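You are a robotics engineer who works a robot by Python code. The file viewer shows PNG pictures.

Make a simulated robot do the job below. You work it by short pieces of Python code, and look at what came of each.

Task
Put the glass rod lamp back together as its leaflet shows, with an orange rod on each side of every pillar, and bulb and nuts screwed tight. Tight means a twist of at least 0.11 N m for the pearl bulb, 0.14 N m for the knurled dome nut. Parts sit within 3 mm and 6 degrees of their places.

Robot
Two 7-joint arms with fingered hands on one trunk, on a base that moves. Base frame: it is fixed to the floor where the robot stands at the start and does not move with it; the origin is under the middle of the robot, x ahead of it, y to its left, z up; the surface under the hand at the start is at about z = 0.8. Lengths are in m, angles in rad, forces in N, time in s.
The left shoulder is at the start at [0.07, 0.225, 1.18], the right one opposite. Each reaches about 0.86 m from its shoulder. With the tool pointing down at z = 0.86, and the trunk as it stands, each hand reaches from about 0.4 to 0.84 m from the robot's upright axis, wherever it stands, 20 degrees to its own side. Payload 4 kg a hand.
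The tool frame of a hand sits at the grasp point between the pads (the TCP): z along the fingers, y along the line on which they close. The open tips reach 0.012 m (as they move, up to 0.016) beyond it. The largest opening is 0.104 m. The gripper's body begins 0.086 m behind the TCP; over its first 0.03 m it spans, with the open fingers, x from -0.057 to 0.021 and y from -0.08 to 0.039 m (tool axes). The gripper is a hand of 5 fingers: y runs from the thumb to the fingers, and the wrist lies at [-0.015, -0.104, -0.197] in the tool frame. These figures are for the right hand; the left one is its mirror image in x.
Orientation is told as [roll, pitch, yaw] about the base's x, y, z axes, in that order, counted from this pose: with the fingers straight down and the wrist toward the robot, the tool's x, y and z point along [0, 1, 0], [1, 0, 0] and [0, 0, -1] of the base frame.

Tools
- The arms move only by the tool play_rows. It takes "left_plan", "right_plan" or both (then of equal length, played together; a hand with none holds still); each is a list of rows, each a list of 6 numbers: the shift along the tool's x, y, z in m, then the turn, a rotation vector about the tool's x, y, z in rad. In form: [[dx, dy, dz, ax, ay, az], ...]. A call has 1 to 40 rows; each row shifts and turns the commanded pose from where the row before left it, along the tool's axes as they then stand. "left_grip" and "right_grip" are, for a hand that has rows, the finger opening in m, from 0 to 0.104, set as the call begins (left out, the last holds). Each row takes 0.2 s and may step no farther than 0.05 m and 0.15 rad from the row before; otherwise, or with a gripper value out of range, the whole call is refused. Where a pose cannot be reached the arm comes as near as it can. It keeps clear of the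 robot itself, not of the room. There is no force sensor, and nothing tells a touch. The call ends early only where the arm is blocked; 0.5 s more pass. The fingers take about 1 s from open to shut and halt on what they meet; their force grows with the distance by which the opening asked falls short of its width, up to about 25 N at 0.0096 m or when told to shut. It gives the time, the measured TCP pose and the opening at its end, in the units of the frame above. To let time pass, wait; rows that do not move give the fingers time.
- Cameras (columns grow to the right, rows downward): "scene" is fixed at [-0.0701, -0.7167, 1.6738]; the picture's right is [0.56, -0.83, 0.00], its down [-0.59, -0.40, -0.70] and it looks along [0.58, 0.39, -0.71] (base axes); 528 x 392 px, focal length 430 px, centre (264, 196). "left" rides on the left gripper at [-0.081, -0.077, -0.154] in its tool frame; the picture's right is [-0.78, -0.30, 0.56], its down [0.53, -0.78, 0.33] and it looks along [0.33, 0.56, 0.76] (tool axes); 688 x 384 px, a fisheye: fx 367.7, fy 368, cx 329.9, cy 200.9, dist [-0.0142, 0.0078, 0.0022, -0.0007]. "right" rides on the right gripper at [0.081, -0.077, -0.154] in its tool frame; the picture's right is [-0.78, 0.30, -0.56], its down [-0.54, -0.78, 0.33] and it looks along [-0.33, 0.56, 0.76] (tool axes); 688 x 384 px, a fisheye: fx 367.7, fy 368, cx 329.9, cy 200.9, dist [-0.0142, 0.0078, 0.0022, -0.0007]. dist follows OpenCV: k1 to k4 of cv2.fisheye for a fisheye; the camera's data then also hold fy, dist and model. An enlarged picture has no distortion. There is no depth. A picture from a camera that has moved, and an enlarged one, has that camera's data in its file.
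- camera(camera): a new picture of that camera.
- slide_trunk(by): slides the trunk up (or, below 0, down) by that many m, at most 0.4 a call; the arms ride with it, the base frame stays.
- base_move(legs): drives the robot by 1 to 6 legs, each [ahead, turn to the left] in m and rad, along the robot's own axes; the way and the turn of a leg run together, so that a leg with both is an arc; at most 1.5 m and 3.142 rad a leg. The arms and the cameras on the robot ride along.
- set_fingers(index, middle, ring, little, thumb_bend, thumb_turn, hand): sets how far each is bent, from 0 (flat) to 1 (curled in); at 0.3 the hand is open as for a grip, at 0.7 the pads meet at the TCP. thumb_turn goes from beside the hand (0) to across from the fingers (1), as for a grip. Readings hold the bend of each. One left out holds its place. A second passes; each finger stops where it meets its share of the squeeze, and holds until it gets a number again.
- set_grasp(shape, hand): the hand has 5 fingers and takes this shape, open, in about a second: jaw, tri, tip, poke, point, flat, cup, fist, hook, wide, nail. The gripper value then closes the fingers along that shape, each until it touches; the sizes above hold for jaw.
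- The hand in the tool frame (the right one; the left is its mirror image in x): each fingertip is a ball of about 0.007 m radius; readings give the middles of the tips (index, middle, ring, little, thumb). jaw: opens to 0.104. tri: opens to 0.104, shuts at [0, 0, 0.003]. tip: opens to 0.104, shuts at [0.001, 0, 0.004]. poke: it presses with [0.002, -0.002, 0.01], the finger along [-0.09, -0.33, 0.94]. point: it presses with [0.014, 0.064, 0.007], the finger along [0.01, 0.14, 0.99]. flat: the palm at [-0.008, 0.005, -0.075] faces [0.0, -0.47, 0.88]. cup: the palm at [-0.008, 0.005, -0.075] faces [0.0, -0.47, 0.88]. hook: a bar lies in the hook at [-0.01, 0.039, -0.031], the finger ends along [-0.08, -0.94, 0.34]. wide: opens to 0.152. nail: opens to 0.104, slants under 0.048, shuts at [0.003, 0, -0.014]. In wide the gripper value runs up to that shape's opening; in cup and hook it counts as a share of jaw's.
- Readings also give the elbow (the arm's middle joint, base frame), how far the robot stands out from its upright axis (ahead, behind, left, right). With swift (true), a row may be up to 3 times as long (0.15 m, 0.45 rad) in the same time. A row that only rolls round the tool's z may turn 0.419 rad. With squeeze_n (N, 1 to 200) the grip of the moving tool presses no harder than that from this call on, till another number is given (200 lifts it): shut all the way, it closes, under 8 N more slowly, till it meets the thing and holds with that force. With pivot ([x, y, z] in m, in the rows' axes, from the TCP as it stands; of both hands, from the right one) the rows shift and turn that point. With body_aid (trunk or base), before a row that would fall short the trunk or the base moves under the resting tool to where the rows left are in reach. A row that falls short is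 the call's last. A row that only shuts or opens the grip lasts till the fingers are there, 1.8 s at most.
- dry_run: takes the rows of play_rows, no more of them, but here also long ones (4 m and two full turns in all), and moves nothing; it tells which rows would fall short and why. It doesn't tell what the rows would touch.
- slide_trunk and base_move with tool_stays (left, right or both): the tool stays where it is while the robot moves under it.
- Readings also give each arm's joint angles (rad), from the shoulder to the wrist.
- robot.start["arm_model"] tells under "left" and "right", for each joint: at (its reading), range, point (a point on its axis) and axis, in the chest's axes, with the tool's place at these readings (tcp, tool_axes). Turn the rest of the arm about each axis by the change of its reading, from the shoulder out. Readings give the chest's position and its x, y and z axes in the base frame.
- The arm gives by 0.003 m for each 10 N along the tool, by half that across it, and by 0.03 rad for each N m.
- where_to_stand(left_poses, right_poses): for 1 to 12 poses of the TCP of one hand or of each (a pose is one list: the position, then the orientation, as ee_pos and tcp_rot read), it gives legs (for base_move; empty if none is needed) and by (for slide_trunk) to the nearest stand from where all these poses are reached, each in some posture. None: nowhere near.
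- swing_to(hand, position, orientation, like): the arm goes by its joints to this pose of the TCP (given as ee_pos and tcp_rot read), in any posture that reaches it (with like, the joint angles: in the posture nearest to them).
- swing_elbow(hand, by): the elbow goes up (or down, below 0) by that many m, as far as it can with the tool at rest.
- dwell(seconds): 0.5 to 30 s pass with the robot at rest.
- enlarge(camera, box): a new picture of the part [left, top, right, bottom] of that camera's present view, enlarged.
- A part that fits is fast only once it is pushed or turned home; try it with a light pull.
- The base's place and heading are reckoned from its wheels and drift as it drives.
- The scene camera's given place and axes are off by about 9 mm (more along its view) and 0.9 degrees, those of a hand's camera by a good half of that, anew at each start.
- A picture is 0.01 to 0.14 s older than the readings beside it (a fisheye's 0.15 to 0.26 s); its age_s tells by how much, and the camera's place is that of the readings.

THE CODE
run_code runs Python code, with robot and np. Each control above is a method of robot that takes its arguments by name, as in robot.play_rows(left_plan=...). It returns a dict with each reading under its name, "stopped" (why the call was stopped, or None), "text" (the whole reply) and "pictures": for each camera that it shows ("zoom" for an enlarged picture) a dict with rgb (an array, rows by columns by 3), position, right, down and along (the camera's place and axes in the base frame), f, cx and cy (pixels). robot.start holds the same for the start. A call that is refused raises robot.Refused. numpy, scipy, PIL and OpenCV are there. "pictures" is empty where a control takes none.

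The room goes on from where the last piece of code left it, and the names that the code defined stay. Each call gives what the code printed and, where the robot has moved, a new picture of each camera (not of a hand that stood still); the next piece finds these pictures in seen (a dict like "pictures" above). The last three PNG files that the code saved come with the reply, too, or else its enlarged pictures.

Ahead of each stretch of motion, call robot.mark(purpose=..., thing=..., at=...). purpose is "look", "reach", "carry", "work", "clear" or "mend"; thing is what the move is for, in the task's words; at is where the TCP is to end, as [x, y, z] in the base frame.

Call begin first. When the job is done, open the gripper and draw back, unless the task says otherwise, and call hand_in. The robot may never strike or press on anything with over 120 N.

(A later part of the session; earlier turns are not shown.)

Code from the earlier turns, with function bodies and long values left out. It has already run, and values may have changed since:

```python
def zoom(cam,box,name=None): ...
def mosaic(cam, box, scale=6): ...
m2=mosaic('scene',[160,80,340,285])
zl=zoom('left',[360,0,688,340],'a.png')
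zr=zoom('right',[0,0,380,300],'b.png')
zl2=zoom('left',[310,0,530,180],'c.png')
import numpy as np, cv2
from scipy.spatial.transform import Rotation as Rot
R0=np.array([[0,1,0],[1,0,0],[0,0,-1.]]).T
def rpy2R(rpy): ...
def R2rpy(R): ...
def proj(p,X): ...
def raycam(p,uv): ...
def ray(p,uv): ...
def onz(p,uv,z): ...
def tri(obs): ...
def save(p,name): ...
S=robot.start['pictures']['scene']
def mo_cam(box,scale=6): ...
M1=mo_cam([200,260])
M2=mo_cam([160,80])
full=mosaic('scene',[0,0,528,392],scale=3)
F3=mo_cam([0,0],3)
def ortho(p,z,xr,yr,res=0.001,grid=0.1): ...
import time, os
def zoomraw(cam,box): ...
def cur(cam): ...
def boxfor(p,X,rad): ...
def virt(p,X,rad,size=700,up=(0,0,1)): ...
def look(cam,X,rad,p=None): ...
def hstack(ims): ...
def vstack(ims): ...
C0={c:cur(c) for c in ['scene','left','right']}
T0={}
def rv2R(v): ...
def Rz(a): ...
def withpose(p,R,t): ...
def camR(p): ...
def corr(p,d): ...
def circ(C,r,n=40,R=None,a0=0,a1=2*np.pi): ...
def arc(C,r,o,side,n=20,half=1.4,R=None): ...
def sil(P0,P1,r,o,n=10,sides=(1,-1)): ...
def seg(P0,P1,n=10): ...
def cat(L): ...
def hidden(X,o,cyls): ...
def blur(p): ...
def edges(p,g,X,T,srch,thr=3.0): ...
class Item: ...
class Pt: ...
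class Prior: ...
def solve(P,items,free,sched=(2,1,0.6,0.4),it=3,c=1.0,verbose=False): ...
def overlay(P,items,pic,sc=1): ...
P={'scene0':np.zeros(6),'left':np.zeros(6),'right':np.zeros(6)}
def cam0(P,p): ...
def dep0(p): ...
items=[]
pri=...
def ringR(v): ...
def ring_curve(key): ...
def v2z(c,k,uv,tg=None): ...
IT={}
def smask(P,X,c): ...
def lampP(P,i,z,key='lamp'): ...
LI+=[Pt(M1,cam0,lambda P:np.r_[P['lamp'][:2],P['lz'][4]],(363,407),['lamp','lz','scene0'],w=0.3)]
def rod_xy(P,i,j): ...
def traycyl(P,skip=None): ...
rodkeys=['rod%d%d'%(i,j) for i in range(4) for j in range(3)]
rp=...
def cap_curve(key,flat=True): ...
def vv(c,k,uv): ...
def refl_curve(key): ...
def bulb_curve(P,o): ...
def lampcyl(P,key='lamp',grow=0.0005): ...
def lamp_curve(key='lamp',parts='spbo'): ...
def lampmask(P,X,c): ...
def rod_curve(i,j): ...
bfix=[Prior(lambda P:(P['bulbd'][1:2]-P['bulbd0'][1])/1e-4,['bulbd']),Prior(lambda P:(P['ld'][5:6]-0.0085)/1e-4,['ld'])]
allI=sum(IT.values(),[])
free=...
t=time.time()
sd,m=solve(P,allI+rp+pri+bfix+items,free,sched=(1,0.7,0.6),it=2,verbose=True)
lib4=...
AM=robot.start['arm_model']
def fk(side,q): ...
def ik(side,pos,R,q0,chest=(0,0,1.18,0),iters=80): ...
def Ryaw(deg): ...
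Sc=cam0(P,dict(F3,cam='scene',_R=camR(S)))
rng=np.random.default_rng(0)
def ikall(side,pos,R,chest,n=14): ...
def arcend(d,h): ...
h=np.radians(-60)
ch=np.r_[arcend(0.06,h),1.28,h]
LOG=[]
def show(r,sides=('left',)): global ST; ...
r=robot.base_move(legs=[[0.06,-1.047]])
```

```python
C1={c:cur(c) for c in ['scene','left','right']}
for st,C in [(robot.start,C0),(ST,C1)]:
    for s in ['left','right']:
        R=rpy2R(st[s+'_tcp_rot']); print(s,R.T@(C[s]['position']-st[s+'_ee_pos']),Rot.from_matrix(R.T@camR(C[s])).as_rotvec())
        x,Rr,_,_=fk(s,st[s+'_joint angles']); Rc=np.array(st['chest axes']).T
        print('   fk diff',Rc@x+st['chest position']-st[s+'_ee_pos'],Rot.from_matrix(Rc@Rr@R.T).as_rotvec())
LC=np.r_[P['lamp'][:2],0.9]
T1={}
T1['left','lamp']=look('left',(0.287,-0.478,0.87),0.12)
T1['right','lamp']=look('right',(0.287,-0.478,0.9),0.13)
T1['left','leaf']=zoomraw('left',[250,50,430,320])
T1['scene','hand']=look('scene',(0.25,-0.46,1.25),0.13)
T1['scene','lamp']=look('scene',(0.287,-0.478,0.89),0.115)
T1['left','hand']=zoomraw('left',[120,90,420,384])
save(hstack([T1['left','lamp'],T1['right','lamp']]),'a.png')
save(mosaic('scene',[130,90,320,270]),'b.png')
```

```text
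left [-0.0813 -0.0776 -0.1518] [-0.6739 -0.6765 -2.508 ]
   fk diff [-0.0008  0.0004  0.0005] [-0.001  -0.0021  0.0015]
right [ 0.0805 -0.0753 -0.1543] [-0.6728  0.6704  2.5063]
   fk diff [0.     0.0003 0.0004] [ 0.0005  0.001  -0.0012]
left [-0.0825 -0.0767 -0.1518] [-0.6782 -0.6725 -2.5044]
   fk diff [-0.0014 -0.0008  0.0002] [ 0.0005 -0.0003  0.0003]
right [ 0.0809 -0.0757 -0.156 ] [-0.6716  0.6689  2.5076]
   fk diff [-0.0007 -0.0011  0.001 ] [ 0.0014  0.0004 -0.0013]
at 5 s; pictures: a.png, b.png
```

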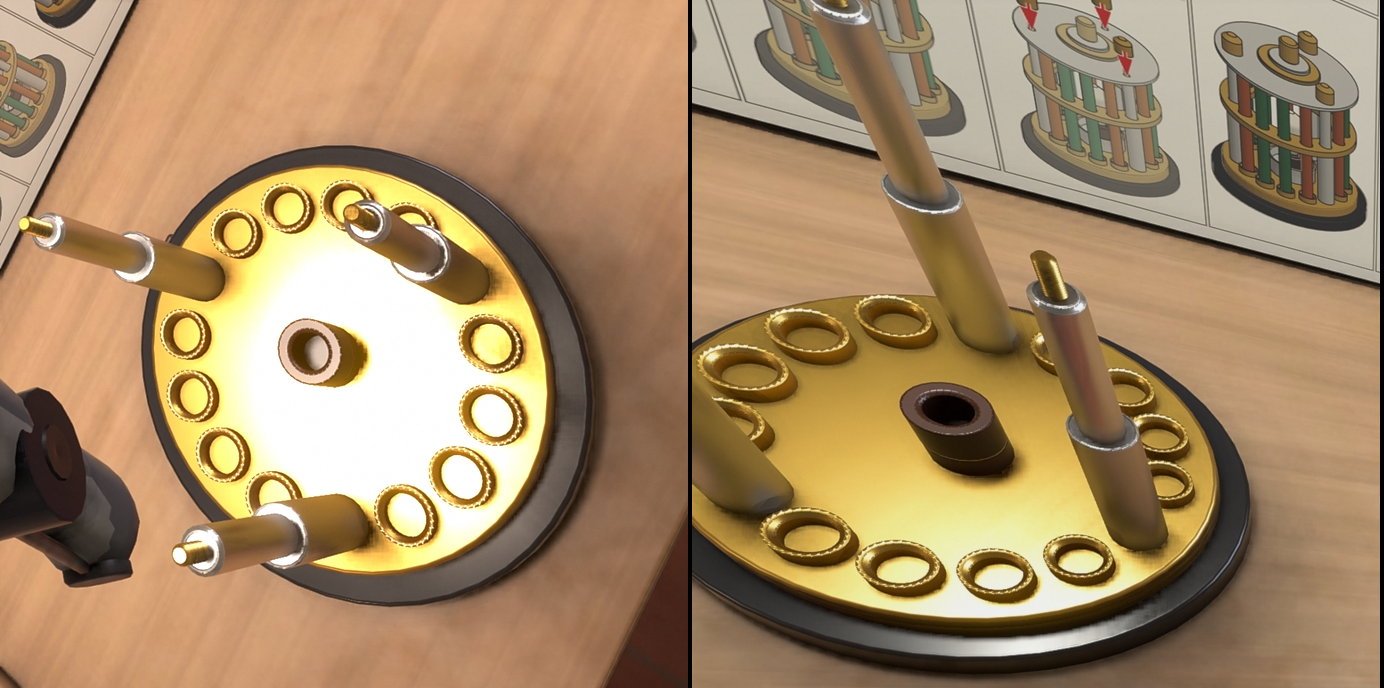

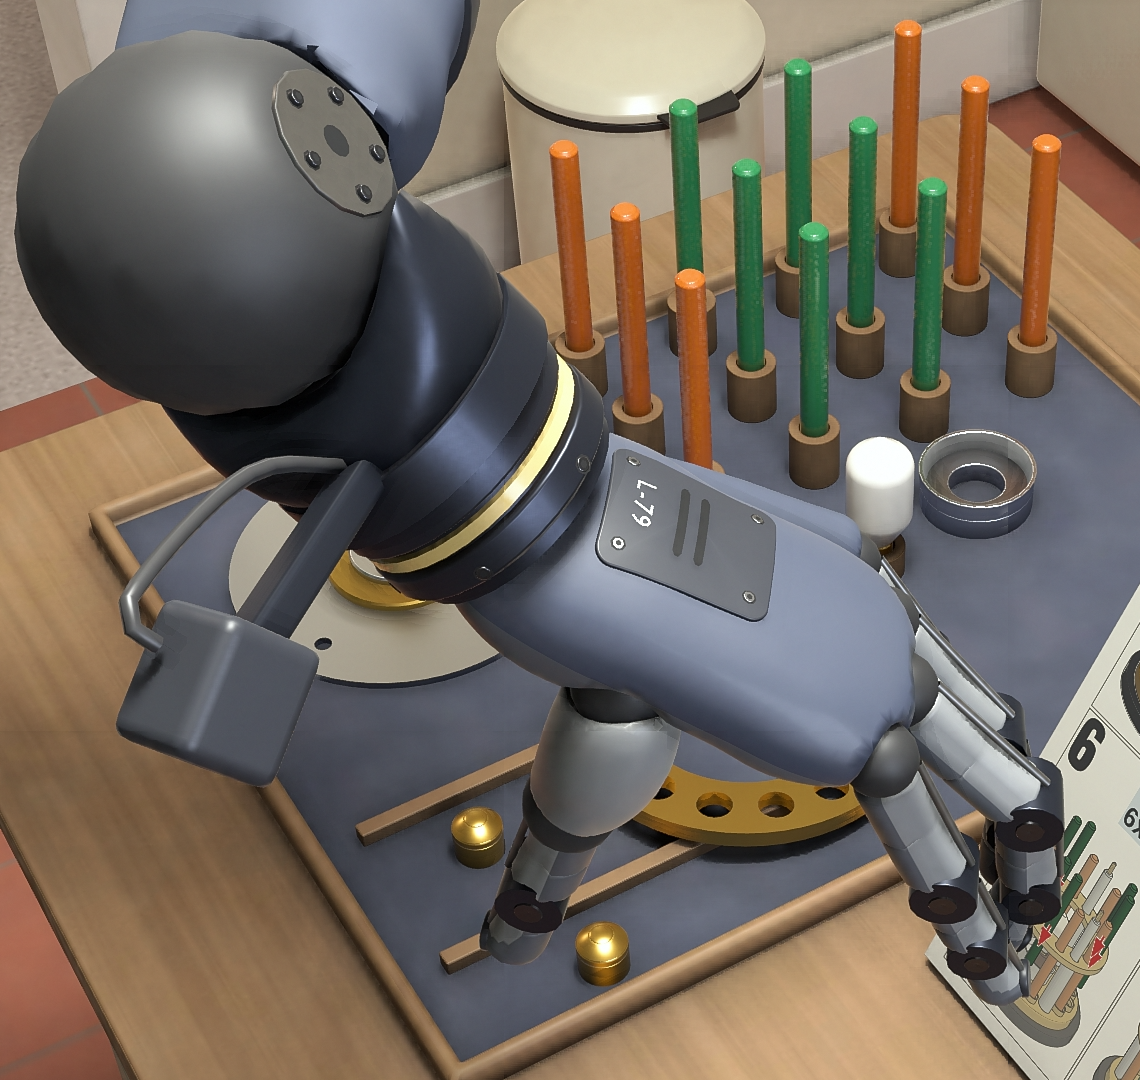

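```python
lib5=r'''
VIEWS={}
def tcp_of(st,s): return rpy2R(st[s+'_tcp_rot']),np.array(st[s+'_ee_pos'])
def mount(P,s):
    m=P[s+'M']; return MOUNT0[s]@rv2R(m[3:]),m[:3]
def camf(P,p): return corr(p,P[p['view']])
def rlog(R): return cv2.Rodrigues(R)[0].ravel()
def tcp_true(P,vid):
    V=VIEWS[vid]; c=corr(V['pic'],P[vid]); Rm,tm=mount(P,V['side']); R=camR(c)@Rm.T
    return R,c['position']-R@tm
def addview(vid,pic,st,old=False):
    s=pic['cam']; VIEWS[vid]=V=dict(side=s,pic={k:v for k,v in pic.items() if k not in('rgb','_g')},st={k:v for k,v in st.items() if k not in('pictures','text')},old=old)
    P[vid]=P[s].copy()
    def un(P,R,t):
        if not old: return R,t
        o=P['odo']; Q=Rz(o[2]); return Q.T@R,Q.T@(t-np.r_[o[:2],0])
    def f1(P):
        c=corr(V['pic'],P[vid]); R,t=un(P,camR(c),c['position']); n=corr(V['pic'],P[s])
        return np.r_[(t-n['position'])/0.0006,rlog(R@camR(n).T)/0.0015]
    def f2(P):
        R,t=un(P,*tcp_true(P,vid)); R1,t1=tcp_of(V['st'],s)
        return np.r_[(t-t1)/0.0005,rlog(R@R1.T)/0.0012]
    V['pri']=[Prior(f1,[vid,s,'odo']),Prior(f2,[vid,s+'M','odo'])]
    return V
'''
open('lib5.py','w').write(lib5); exec(lib5)
MOUNT0={}
for s in ['left','right']:
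    R,t=tcp_of(robot.start,s); MOUNT0[s]=R.T@camR(C0[s]); c=corr(C0[s],P[s])
    P[s+'M']=np.r_[R.T@(c['position']-t),P[s][3:]]
P['odo']=np.zeros(3); P['scene']=P['scene0'].copy()
for s in ['left','right']:
    addview(s+'0',C0[s],robot.start,old=True); addview(s+'1',C1[s],ST)
for (c,k),p in T0.items(): p['view']='scene' if c=='scene' else c+'0'
for (c,k),p in T1.items(): p['view']='scene' if c=='scene' else c+'1'
for p in [M1,M2]: p['view']='scene'
zl['view']=zl2['view']='left0'; zr['view']='right0'
for I in sum(IT.values(),[])+items+LI:
    I.camf=camf; I.deps=(I.deps-{'scene0','left','right'})|{I.pic['view']}
pri=[Prior(lambda P:P['scene']/np.r_[[0.008]*3,[0.011]*3],['scene']),Prior(lambda P:P['left']/np.r_[[0.003]*3,[0.006]*3],['left']),Prior(lambda P:P['right']/np.r_[[0.003]*3,[0.006]*3],['right']),Prior(lambda P:P['odo']/[0.004,0.004,0.015],['odo'])]
def lampitem(p,parts='spbo',extra=None,key='lamp'):
    m=lampmask if extra is None else (lambda P,X,c:lampmask(P,X,c)&extra(P,X,c))
    return Item(p,camf,lamp_curve(key,parts),[key,'lz','ld','ringd',p['view']],mask=m)
IT['lamp']+=[lampitem(T1[c,'lamp']) for c in ['left','right']]
# start values from picked stud tops
pk=[Pt(T1['left','lamp'],camf,lambda P:np.array([lampP(P,i,P['lz'][3]) for i in (0,5,10)]+[np.r_[P['lamp'][:2],P['lz'][4]]]),[(24,224),(180,553),(352,213),(309,352)],['left1']),
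    Pt(T1['right','lamp'],camf,lambda P:np.array([lampP(P,10,P['lz'][3]),np.r_[P['lamp'][:2],P['lz'][4]],lampP(P,1,P['lz'][0]),lampP(P,7,P['lz'][0])]),[(1042-692,257),(947-692,408),(895-692,314),(899-692,562)],['right1'])]
print([I.res(P).round(0) for I in pk])
for v in ['left1','right1']:
    solve(P,pk+[Prior(lambda P,v=v:(P[v]-P[v[:-1]])/np.r_[[0.004]*3,[0.008]*3],[v])],[v],sched=(20,5,1))
print([I.res(P).round(0) for I in pk])
for v in ['left1','right1']:
    print(solve(P,IT['lamp']+[Prior(lambda P,v=v:(P[v]-P[v[:-1]])/np.r_[[0.004]*3,[0.008]*3],[v])],[v],sched=(1.5,1,0.6))[1],P[v])
def allpri(): return pri+sum([V['pri'] for V in VIEWS.values()],[])
free=['scene','left','right','leftM','rightM','odo']+list(VIEWS)+['ring','ringd','cap','capd','grid','hold','rodd','refl','refld','bulb','bulbd','lamp','lz','ld']+rodkeys+[k for k in P if k.startswith('pt_')]
sd,m=solve(P,sum(IT.values(),[])+rp+allpri()+bfix+items,free,sched=(0.8,0.6,0.5),it=2,verbose=True)
for k in free:
    if not k.startswith(('pt_','rod')) or 'nut' in k: print(k,P[k],sd[k])
for v,V in VIEWS.items(): print(v,[p.res(P).round(1) for p in V['pri']])
save(hstack([overlay(P,IT['lamp'],T1[c,'lamp'],1.4) for c in ['left','right']]),'a.png')
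```

```text
[array([21., -4., 28.,  2., 29., -6., 20., -3.]), array([26., 22., 20., 15., 16., 17., 20., 17.])]
[array([ 1., -0.,  0.,  1., -0., -1., -1., -0.]), array([ 0.,  0.,  1., -1., -1.,  0., -0.,  1.])]
0.29308284434168896 [ 0.004  -0.001  -0.0063  0.0034 -0.0134  0.0047]
0.21973776393967237 [ 0.0051  0.007   0.0059  0.0036 -0.001  -0.002 ]
srch 0.8 n 5885 med 0.163
srch 0.6 n 5886 med 0.163
srch 0.5 n 5887 med 0.163
scene [ 0.0114 -0.0021  0.008   0.0056  0.0052  0.0112] [0.0023 0.002  0.0031 0.0004 0.0026 0.0027]
left [-0.0005  0.0002 -0.0013  0.0037 -0.0127  0.0054] [0.0019 0.0019 0.0015 0.0023 0.0016 0.0029]
right [ 0.0004  0.0015  0.0053  0.0026  0.0002 -0.002 ] [0.0019 0.0018 0.0016 0.0023 0.0016 0.0029]
leftM [-0.0815 -0.078  -0.1532  0.0039 -0.0133  0.0059] [0.002  0.0019 0.0016 0.0024 0.0018 0.0031]
rightM [ 0.0779 -0.0738 -0.1506  0.0025  0.0008 -0.0023] [0.0019 0.0019 0.0015 0.0024 0.0018 0.0031]
odo [ 0.0049  0.0026 -0.0017] [0.0022 0.0022 0.0014]
left0 [-0.0033 -0.0027  0.0022  0.0049 -0.0128  0.0071] [0.0026 0.0026 0.0013 0.0021 0.0014 0.0028]
left1 [-0.0006  0.0005 -0.0016  0.0036 -0.0128  0.0053] [0.002  0.0019 0.0016 0.0021 0.0013 0.0028]
right0 [ 0.0002 -0.003   0.0065  0.0016  0.0013 -0.001 ] [0.002  0.0023 0.0015 0.0021 0.0013 0.0029]
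right1 [ 0.0003  0.0016  0.006   0.0028 -0.0003 -0.0019] [0.0019 0.0018 0.0016 0.0021 0.0013 0.0029]
ring [ 0.5951 -0.2515  0.8144 -0.0016  0.0836  2.3   ] [0.0027 0.0028 0.0004 0.0009 0.0008 0.0038]
ringd [0.0808 0.0494 0.0079 0.0647 0.008 ] [0.0003 0.0002 0.     0.0002 0.0001]
cap [ 0.5922 -0.0515  0.8038  1.1445] [0.0029 0.003  0.0004 0.0038]
capd [0.0829 0.0041 0.0354 0.0052 0.011  0.0366] [0.0003 0.     0.0002 0.0003 0.0001 0.0003]
grid [ 0.7494 -0.0442 -0.4264  0.0667  0.0607] [0.0033 0.0035 0.0038 0.0002 0.0002]
hold [0.0128 0.8297 0.7997] [0.     0.0004 0.0004]
refl [ 0.7865 -0.2615  0.8215] [0.0032 0.0034 0.0004]
refld [0.0282 0.014  0.0101 0.0216] [0.0001 0.0002 0.0003 0.0002]
bulb [ 0.7185 -0.2467  0.7183 -0.2467] [0.003  0.0032 0.003  0.0032]
bulbd [0.0161 0.8713 0.0131] [0.0001 0.0001 0.0002]
lamp [ 0.2929 -0.4771 -0.4335] [0.0021 0.0021 0.0037]
lz [0.8309 0.9041 0.975  0.9928 0.8541 0.8237 0.8082] [0.0006 0.0006 0.0006 0.0007 0.0006 0.0006 0.0007]
ld [0.011  0.0105 0.007  0.003  0.013  0.0085 0.0829 0.0957] [0.0001 0.     0.     0.     0.0001 0.0001 0.0003 0.0004]
pt_nutA [ 0.4719 -0.1964  0.8194] [0.0026 0.0027 0.0017]
pt_nutB [ 0.4504 -0.2802  0.8207] [0.0024 0.0025 0.0013]
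pt_nutC [ 0.7463 -0.4153  0.8201] [0.006  0.005  0.0057]
left0 [array([ 0.5, -0.2, -0.2,  0.5, -0.3, -0.2]), array([-0.1,  0.4, -0.5,  0. ,  0. ,  0. ])]
left1 [array([-0.1,  0.6,  0.3, -0. , -0. ,  0.1]), array([-0.4, -0.3,  0.5,  3.4, -2. , -1.1])]
right0 [array([-0.4,  0.2,  0.8, -0.4, -0.1, -0. ]), array([ 0.1, -0.4, -0.3,  0. ,  0. ,  0. ])]
right1 [array([-0. , -0.7, -1.1,  0.2, -0.3,  0.1]), array([ 0.3,  0.3,  0.3,  1.9, -0.8, -0.4])]
at 5 s; pictures: a.png
```

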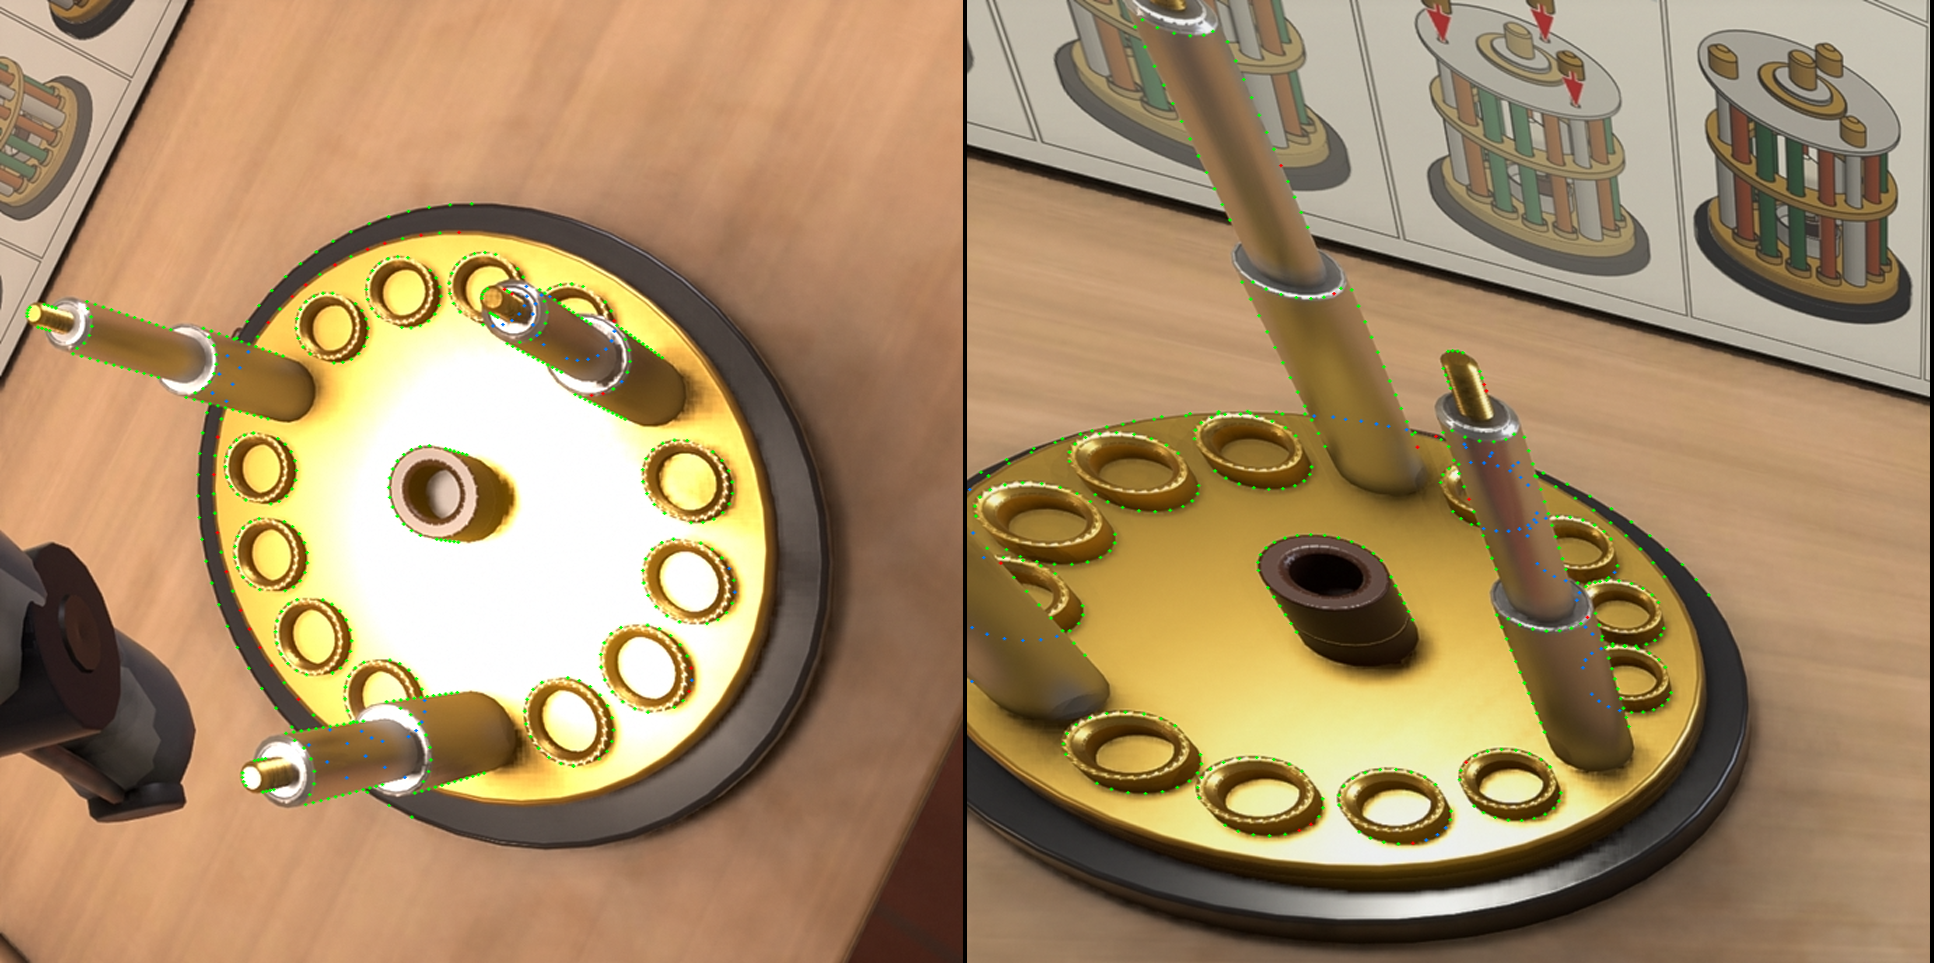

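```python
def rlog(R):
    v=np.array([R[2,1]-R[1,2],R[0,2]-R[2,0],R[1,0]-R[0,1]])/2; s=np.linalg.norm(v)
    return v if s<1e-9 else v/s*np.arctan2(s,(np.trace(R)-1)/2)
sd,m=solve(P,sum(IT.values(),[])+rp+allpri()+bfix+items,free,sched=(0.5,),it=3)
for k in ['scene','leftM','rightM','odo','lamp','refl','hold']: print(k,P[k],sd[k])
def sphere(C,r,o,n=30):
    d=C-o; D=np.linalg.norm(d); d=d/D; a=np.cross(d,[0.1,0.2,1]); a/=np.linalg.norm(a); b=np.cross(d,a)
    return circ(C-d*r*r/D,r*np.sqrt(1-(r/D)**2),n,np.stack([a,b,d],1))
def dots(im,c,X,col=(0,255,0),rad=16):
    for u in proj(c,X):
        if np.all(abs(u)<5000): cv2.circle(im,tuple(int(v) for v in np.round(u*16)),rad,col,-1,cv2.LINE_AA,4)
def tipov(p,vid,side='left'):
    c=camf(P,p); R,t=tcp_true(P,vid); im=p['rgb'].copy()
    for f in VIEWS[vid]['st'][side+'_fingertips']: dots(im,c,sphere(t+R@f,0.007,c['position'])[0])
    return im
def shot(cam,X,rad,vid):
    p=look(cam,X,rad); p['view']='scene' if cam=='scene' else vid; return p
R,t=tcp_true(P,'left1'); ft=np.array(ST['left_fingertips'])@R.T+t
a=shot('left',ft[0]-R[:,2]*0.01,0.035,'left1'); b=shot('left',ft[4]-R[:,2]*0.01,0.035,'left1')
c_=shot('scene',ft[0]-R[:,2]*0.02,0.04,0); d=shot('scene',ft[4]-R[:,2]*0.02,0.04,0)
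save(vstack([hstack([tipov(p,'left1') for p in (a,b)]),hstack([tipov(p,'left1') for p in (c_,d)])]),'a.png')
```

```text
scene [ 0.0113 -0.0022  0.0081  0.0054  0.005   0.0111] [0.0022 0.002  0.0031 0.0004 0.0026 0.0027]
leftM [-0.0818 -0.078  -0.1531  0.0027 -0.014   0.0079] [0.0019 0.0019 0.0016 0.0022 0.0015 0.0029]
rightM [ 0.0778 -0.0737 -0.1508  0.0019 -0.0004 -0.0018] [0.0019 0.0019 0.0015 0.0022 0.0015 0.0029]
odo [ 0.0047  0.0023 -0.0012] [0.0022 0.0022 0.001 ]
lamp [ 0.2926 -0.477  -0.4333] [0.0021 0.0021 0.0037]
refl [ 0.7861 -0.2613  0.8215] [0.0032 0.0034 0.0004]
hold [0.0128 0.8297 0.7997] [0.     0.0004 0.0004]
at 5 s; pictures: a.png
```

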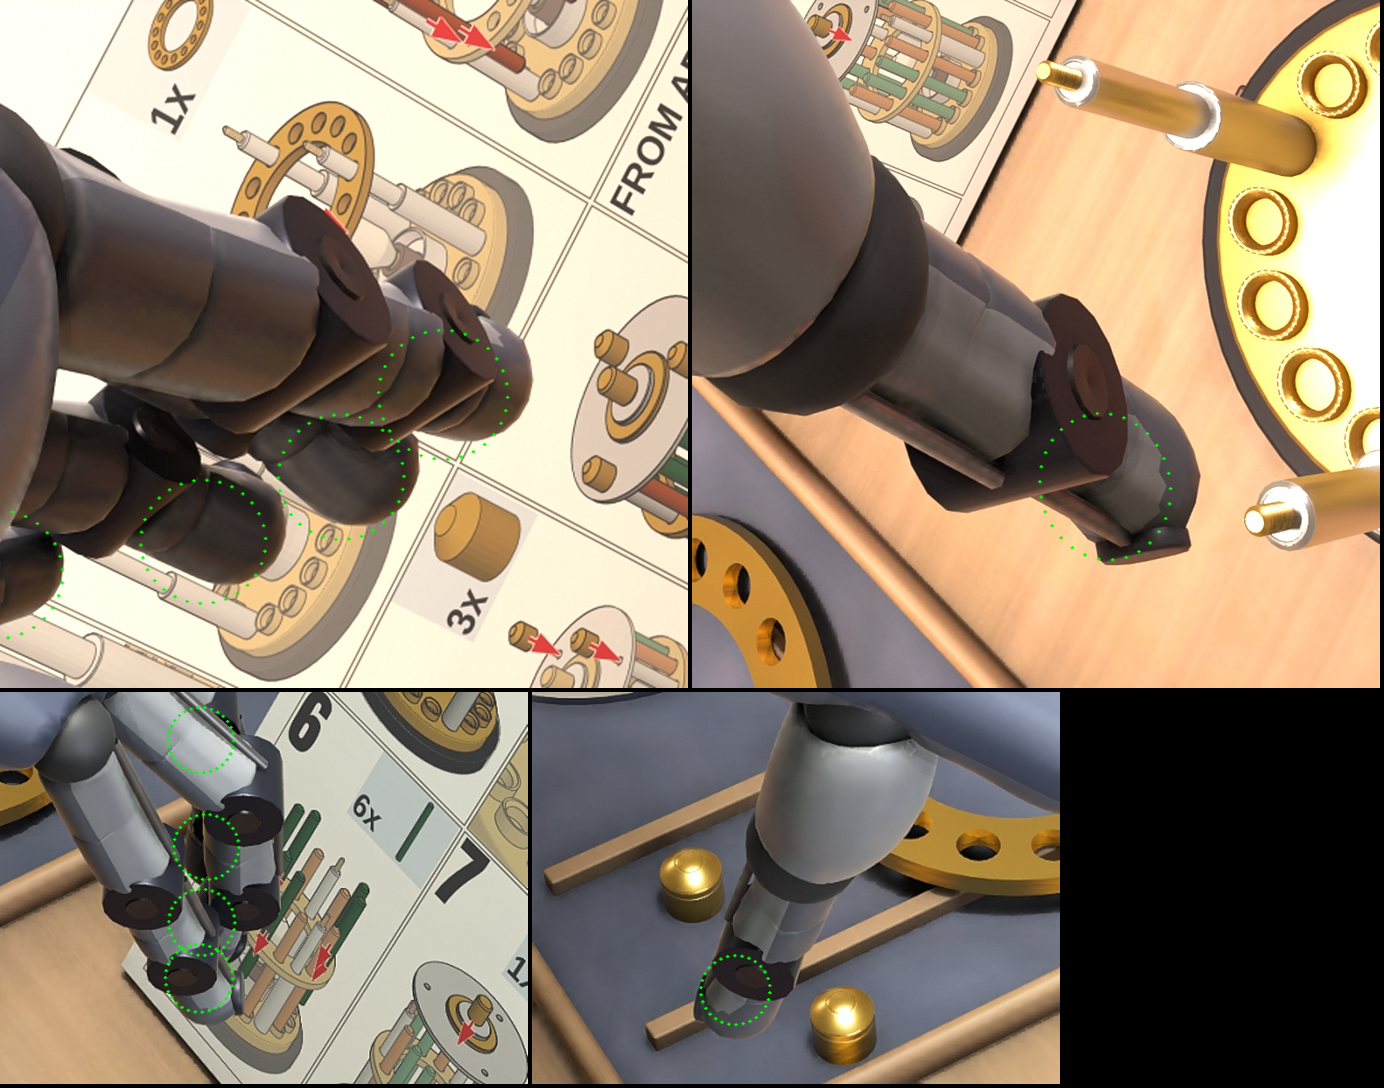

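```python
def intool(c,vid):
    R,t=tcp_true(P,vid); Rc=R.T@camR(c); pos=R.T@(c['position']-t)
    if VIEWS[vid]['side']=='right':
        Mx=np.diag([-1,1,1.]); Rc=Mx@Rc; pos=Mx@pos
    return withpose(c,Rc,pos)
def scn(box,scale=6):
    p=mo_cam(box,scale); p.pop('_R',None); return corr(p,P['scene'])
hA=intool(scn([95,60]),'left0'); hB=intool(scn([130,90]),'left1'); hC=intool(scn([160,80]),'right0')
hLi=intool(camf(P,a),'left1'); hLt=intool(camf(P,b),'left1')
J={'iMCP':[(hA,(452,178)),(hB,(888,762))],'iPIPhub':[(hA,(503,258)),(hB,(940,905)),(hLi,(343,265))],'iDIPhub':[(hA,(520,297)),(hB,(973,963)),(hLi,(458,318))],
'itip':[(hA,(523,316)),(hB,(997,978)),(hLi,(474,384))],'mPIPhub':[(hA,(499,206)),(hB,(1027,828))],'tIPhub':[(hA,(321,414)),(hB,(530,911)),(hLt,(1088-692,381))],
'tMCP':[(hA,(314,324)),(hB,(565,810)),(hC,(457,750))],'ttip':[(hA,(303,460)),(hB,(517,933)),(hLt,(1138-692,482)),(hC,(447,903))],'tbase':[(hA,(330,195)),(hB,(612,675))],'cam':[(hA,(325,150)),(hB,(218,693))]}
for k,o in J.items(): print(k,*tri(o))
for h in (hA,hB,hC): d=np.array([0.01,0,-0.07])-h['position']; print(d/np.linalg.norm(d))
hB['rgb']=mosaic('scene',[130,90,320,270]); hC['rgb']=m2; hA2=intool(scn([0,0],3),'left0'); hA2['rgb']=full
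hL=intool(corr(C1['left'],P['left1']),'left1'); hR=intool(corr(C1['right'],P['right1']),'right1')
HV=[hA2,hB,hC,hL]
```

```text
iMCP [-0.0124  0.0319 -0.0757] [0.0008 0.0008]
iPIPhub [-0.019   0.0448 -0.035 ] [0.0005 0.0006 0.0004]
iDIPhub [-0.0167  0.0532 -0.0113] [0.0001 0.0004 0.0004]
itip [-0.0084  0.0598  0.0051] [0.0009 0.0005 0.0009]
mPIPhub [-0.001   0.0644 -0.0425] [0.0005 0.0005]
tIPhub [-0.0112 -0.0526 -0.0166] [0.0003 0.0007 0.0004]
tMCP [-0.0033 -0.0413 -0.0465] [0.0013 0.0017 0.0011]
ttip [ 0.001  -0.0583  0.008 ] [0.0017 0.0013 0.0021 0.0017]
tbase [-0.0125 -0.0278 -0.0996] [0.0013 0.0013]
cam [-0.0864 -0.0858 -0.1698] [0.0003 0.0003]
[0.6598 0.5498 0.5123]
[ 0.6832 -0.0601  0.7277]
[-0.4213  0.5849  0.6931]
at 5 s; pictures: 136_zoom.png, 137_zoom.png, 138_zoom.png
```

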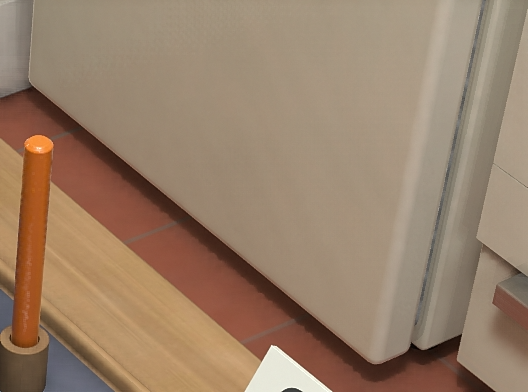

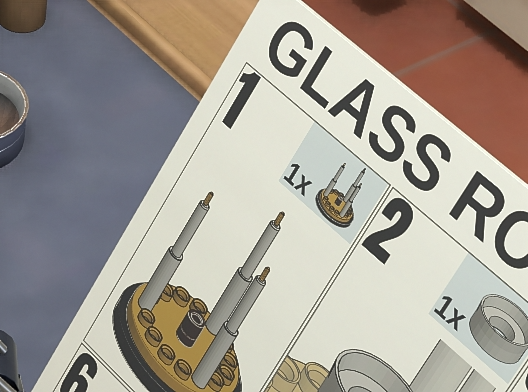

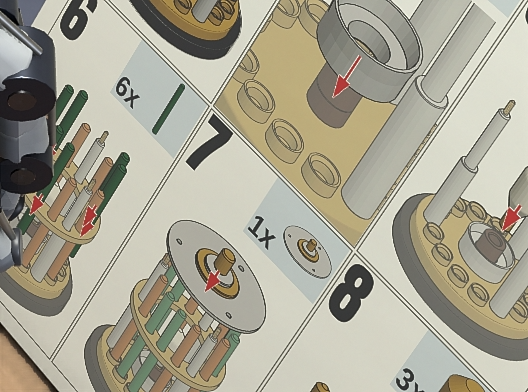

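```python
robot.mark(purpose='reach',thing='reflector cup',at=[0.786,-0.261,0.818])
r=robot.set_grasp(shape='tip',hand='left'); show(r); print(r['left_fingertips'])
hT=dict(hB); hT['rgb']=mosaic('scene',[130,90,320,270])
save(hT['rgb'][400:,400:],'a.png')
hTl=zoomraw('left',[150,90,420,384]); hTl['view']='left1'; save(hTl,'b.png')
```

```text
t 5.8 stopped None chest [0.0519, -0.0299, 1.2789]
  left [0.2636, -0.492, 1.1694] [ -0.06  -0.06 -59.59] w 0.0986 tip bend [0.31, 0.92, 0.92, 0.92, 0.3, 0.97] q [1.817, 0.202, -1.557, 1.787, -1.967, 1.588, -1.562] elb [0.4852, -0.2231, 1.3598]
[[0.0, 0.058, 0.0018], [0.0089, -0.0035, -0.0447], [0.0259, -0.0072, -0.0495], [0.0356, -0.0088, -0.0548], [0.0001, -0.0593, 0.002]]
at 6 s; pictures: scene, left, a.png, b.png
```

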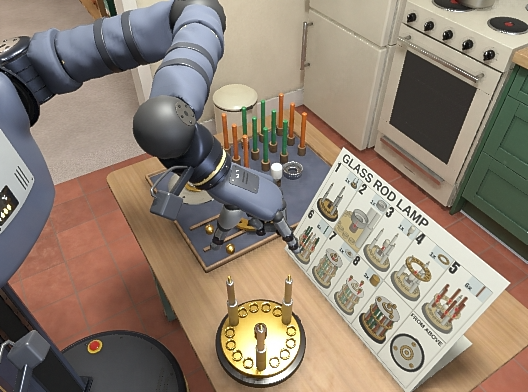

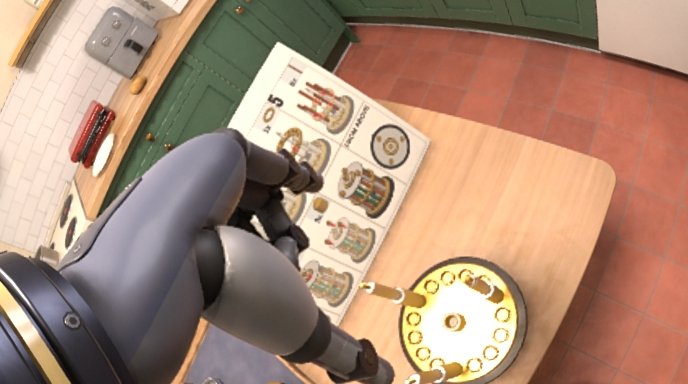

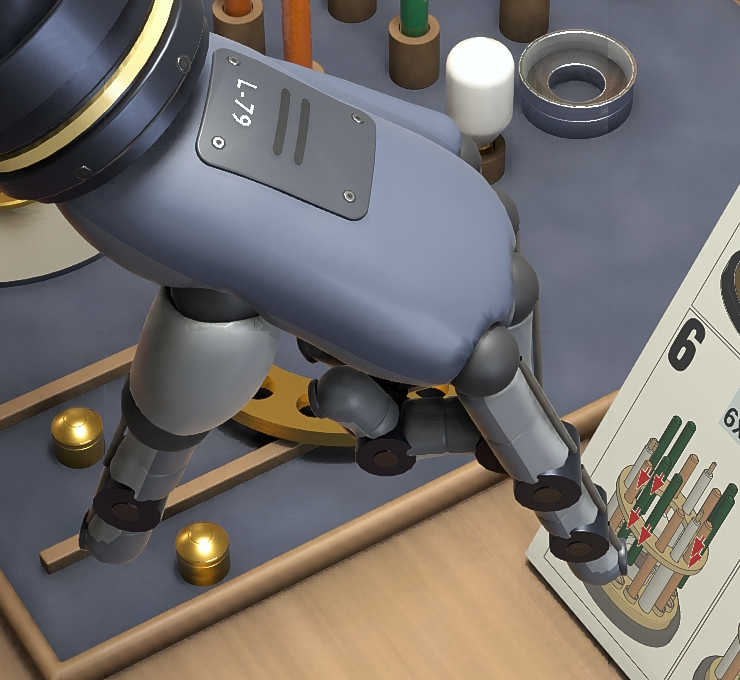

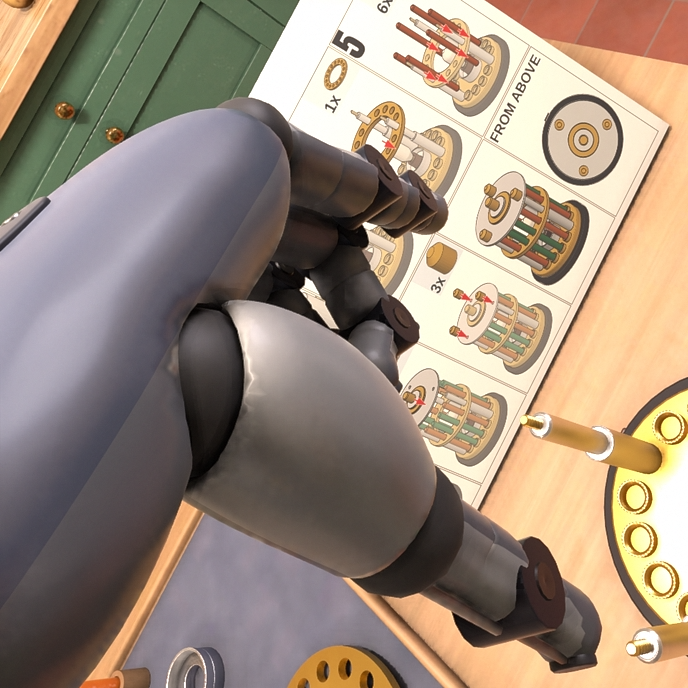

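```python
lib6=r'''
def caps(A,B,ra,rb=None,step=0.006):
    A=np.array(A,float);B=np.array(B,float);rb=ra if rb is None else rb
    n=max(2,int(np.linalg.norm(B-A)/step)+1); s=np.linspace(0,1,n)[:,None]
    return np.hstack([A+(B-A)*s,ra+(rb-ra)*s])
MCP=np.array([[-0.010,0.0305,-0.078],[0.011,0.032,-0.081],[0.031,0.028,-0.084],[0.048,0.019,-0.089]])
LNK=np.array([[0.043,0.025,0.018],[0.049,0.029,0.020],[0.046,0.027,0.019],[0.037,0.024,0.018]])
def finger(i,tip):
    M=MCP[i]; L=LNK[i]; d=np.array(tip)-M; D=np.hypot(d[1],d[2]); ang=np.arctan2(d[1],d[2])
    def ch(f):
        a=np.array([0,-f,-1.7*f]); return np.cumsum(np.stack([L*np.sin(a),L*np.cos(a)],1),0)
    fs=np.linspace(0,2.0,81); f=fs[np.argmin([abs(np.linalg.norm(ch(f)[2])-D) for f in fs])]
    c=ch(f); b=ang-np.arctan2(*c[2]); c=c@np.array([[np.cos(b),-np.sin(b)],[np.sin(b),np.cos(b)]])*D/np.linalg.norm(c[2])
    s=np.cumsum(L)/L.sum(); J=M+np.c_[d[0]*s,c]
    return np.vstack([caps(M,J[0],0.0098,0.0095),caps(J[0],J[1],0.0095,0.0085),caps(J[1],J[2],0.0085,0.007)])
def thumb(tip):
    B=np.array([-0.008,-0.026,-0.096]); tip=np.array(tip); s=np.clip((tip[1]+0.0593)/0.052,-0.3,1.2)
    M=np.array([-0.002,-0.041+0.007*s,-0.047+0.002*s]); I=tip+np.array([0,0.006-0.020*s,-0.020+0.005*s])
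    mid=(B+M)/2
    return np.vstack([caps(B,mid,0.014,0.017),caps(mid,M,0.017,0.012),caps(M,I,0.0105,0.0095),caps(I,tip,0.0095,0.007)])
AX7=np.array([0,0.6022,0.7984]); WR=np.array([0.015,-0.104,-0.197])
def palm():
    L=[]
    for x0,x1,M in zip([0.001,0.010,0.020,0.029],[-0.009,0.010,0.028,0.044],MCP):
        A=np.array([x0,-0.050,-0.131]); B=np.array([x1,-0.012,-0.106]); Cc=np.array([x1,M[1]-0.007,M[2]-0.004])
        L+=[caps(A,B,0.016,0.0145),caps(B,Cc,0.0145,0.012)]
    for d in (0.055,0.070):
        X,_=circ(WR+AX7*d,0.028,14,np.stack([[1,0,0],np.cross(AX7,[1,0,0]),AX7],1)); L.append(np.c_[X,np.full(14,0.010)])
    L.append(caps(WR,WR+AX7*0.03,0.05,0.04,0.015))
    L.append(caps([-0.086,-0.086,-0.168],[-0.086,-0.086,-0.168],0.024)); L.append(caps([-0.086,-0.09,-0.17],[-0.02,-0.085,-0.175],0.012))
    return np.vstack(L)
PALM=palm()
def handmodel(tips,parts=False):
    L=[finger(i,tips[i]) for i in range(4)]+[thumb(tips[4]),PALM]
    return L if parts else np.vstack(L)
def handov(c,Sp,R=np.eye(3),t=np.zeros(3),im=None):
    im=(c['rgb'] if im is None else im).copy(); m=np.zeros(im.shape[:2],np.uint8)
    for s in Sp:
        C=R@s[:3]+t
        if ((C-c['position'])@camR(c))[2]<s[3]+0.01: continue
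        uv=proj(c,sphere(C,s[3],c['position'],20)[0])
        if abs(uv).max()<8000: cv2.fillPoly(m,[np.round(uv).astype(np.int32)],255)
    im[cv2.morphologyEx(m,cv2.MORPH_GRADIENT,np.ones((2,2)))>0]=(0,255,0)
    return im
'''
open('lib6.py','w').write(lib6); exec(lib6)
TJ=np.array(robot.start['left_fingertips']); TT=np.array(ST['left_fingertips'])
save(hstack([handov(hB,handmodel(TJ))[:,:1100],handov(hC,handmodel(TJ))[350:1000,:850]]),'a.png')
save(vstack([hstack([cv2.resize(handov(hA2,handmodel(TJ))[100:450,250:600],None,fx=2,fy=2),handov(hT,handmodel(TT))[400:,400:]]),handov(hL,handmodel(TJ))]),'b.png')
```

```text
at 6 s; pictures: a.png, b.png
```

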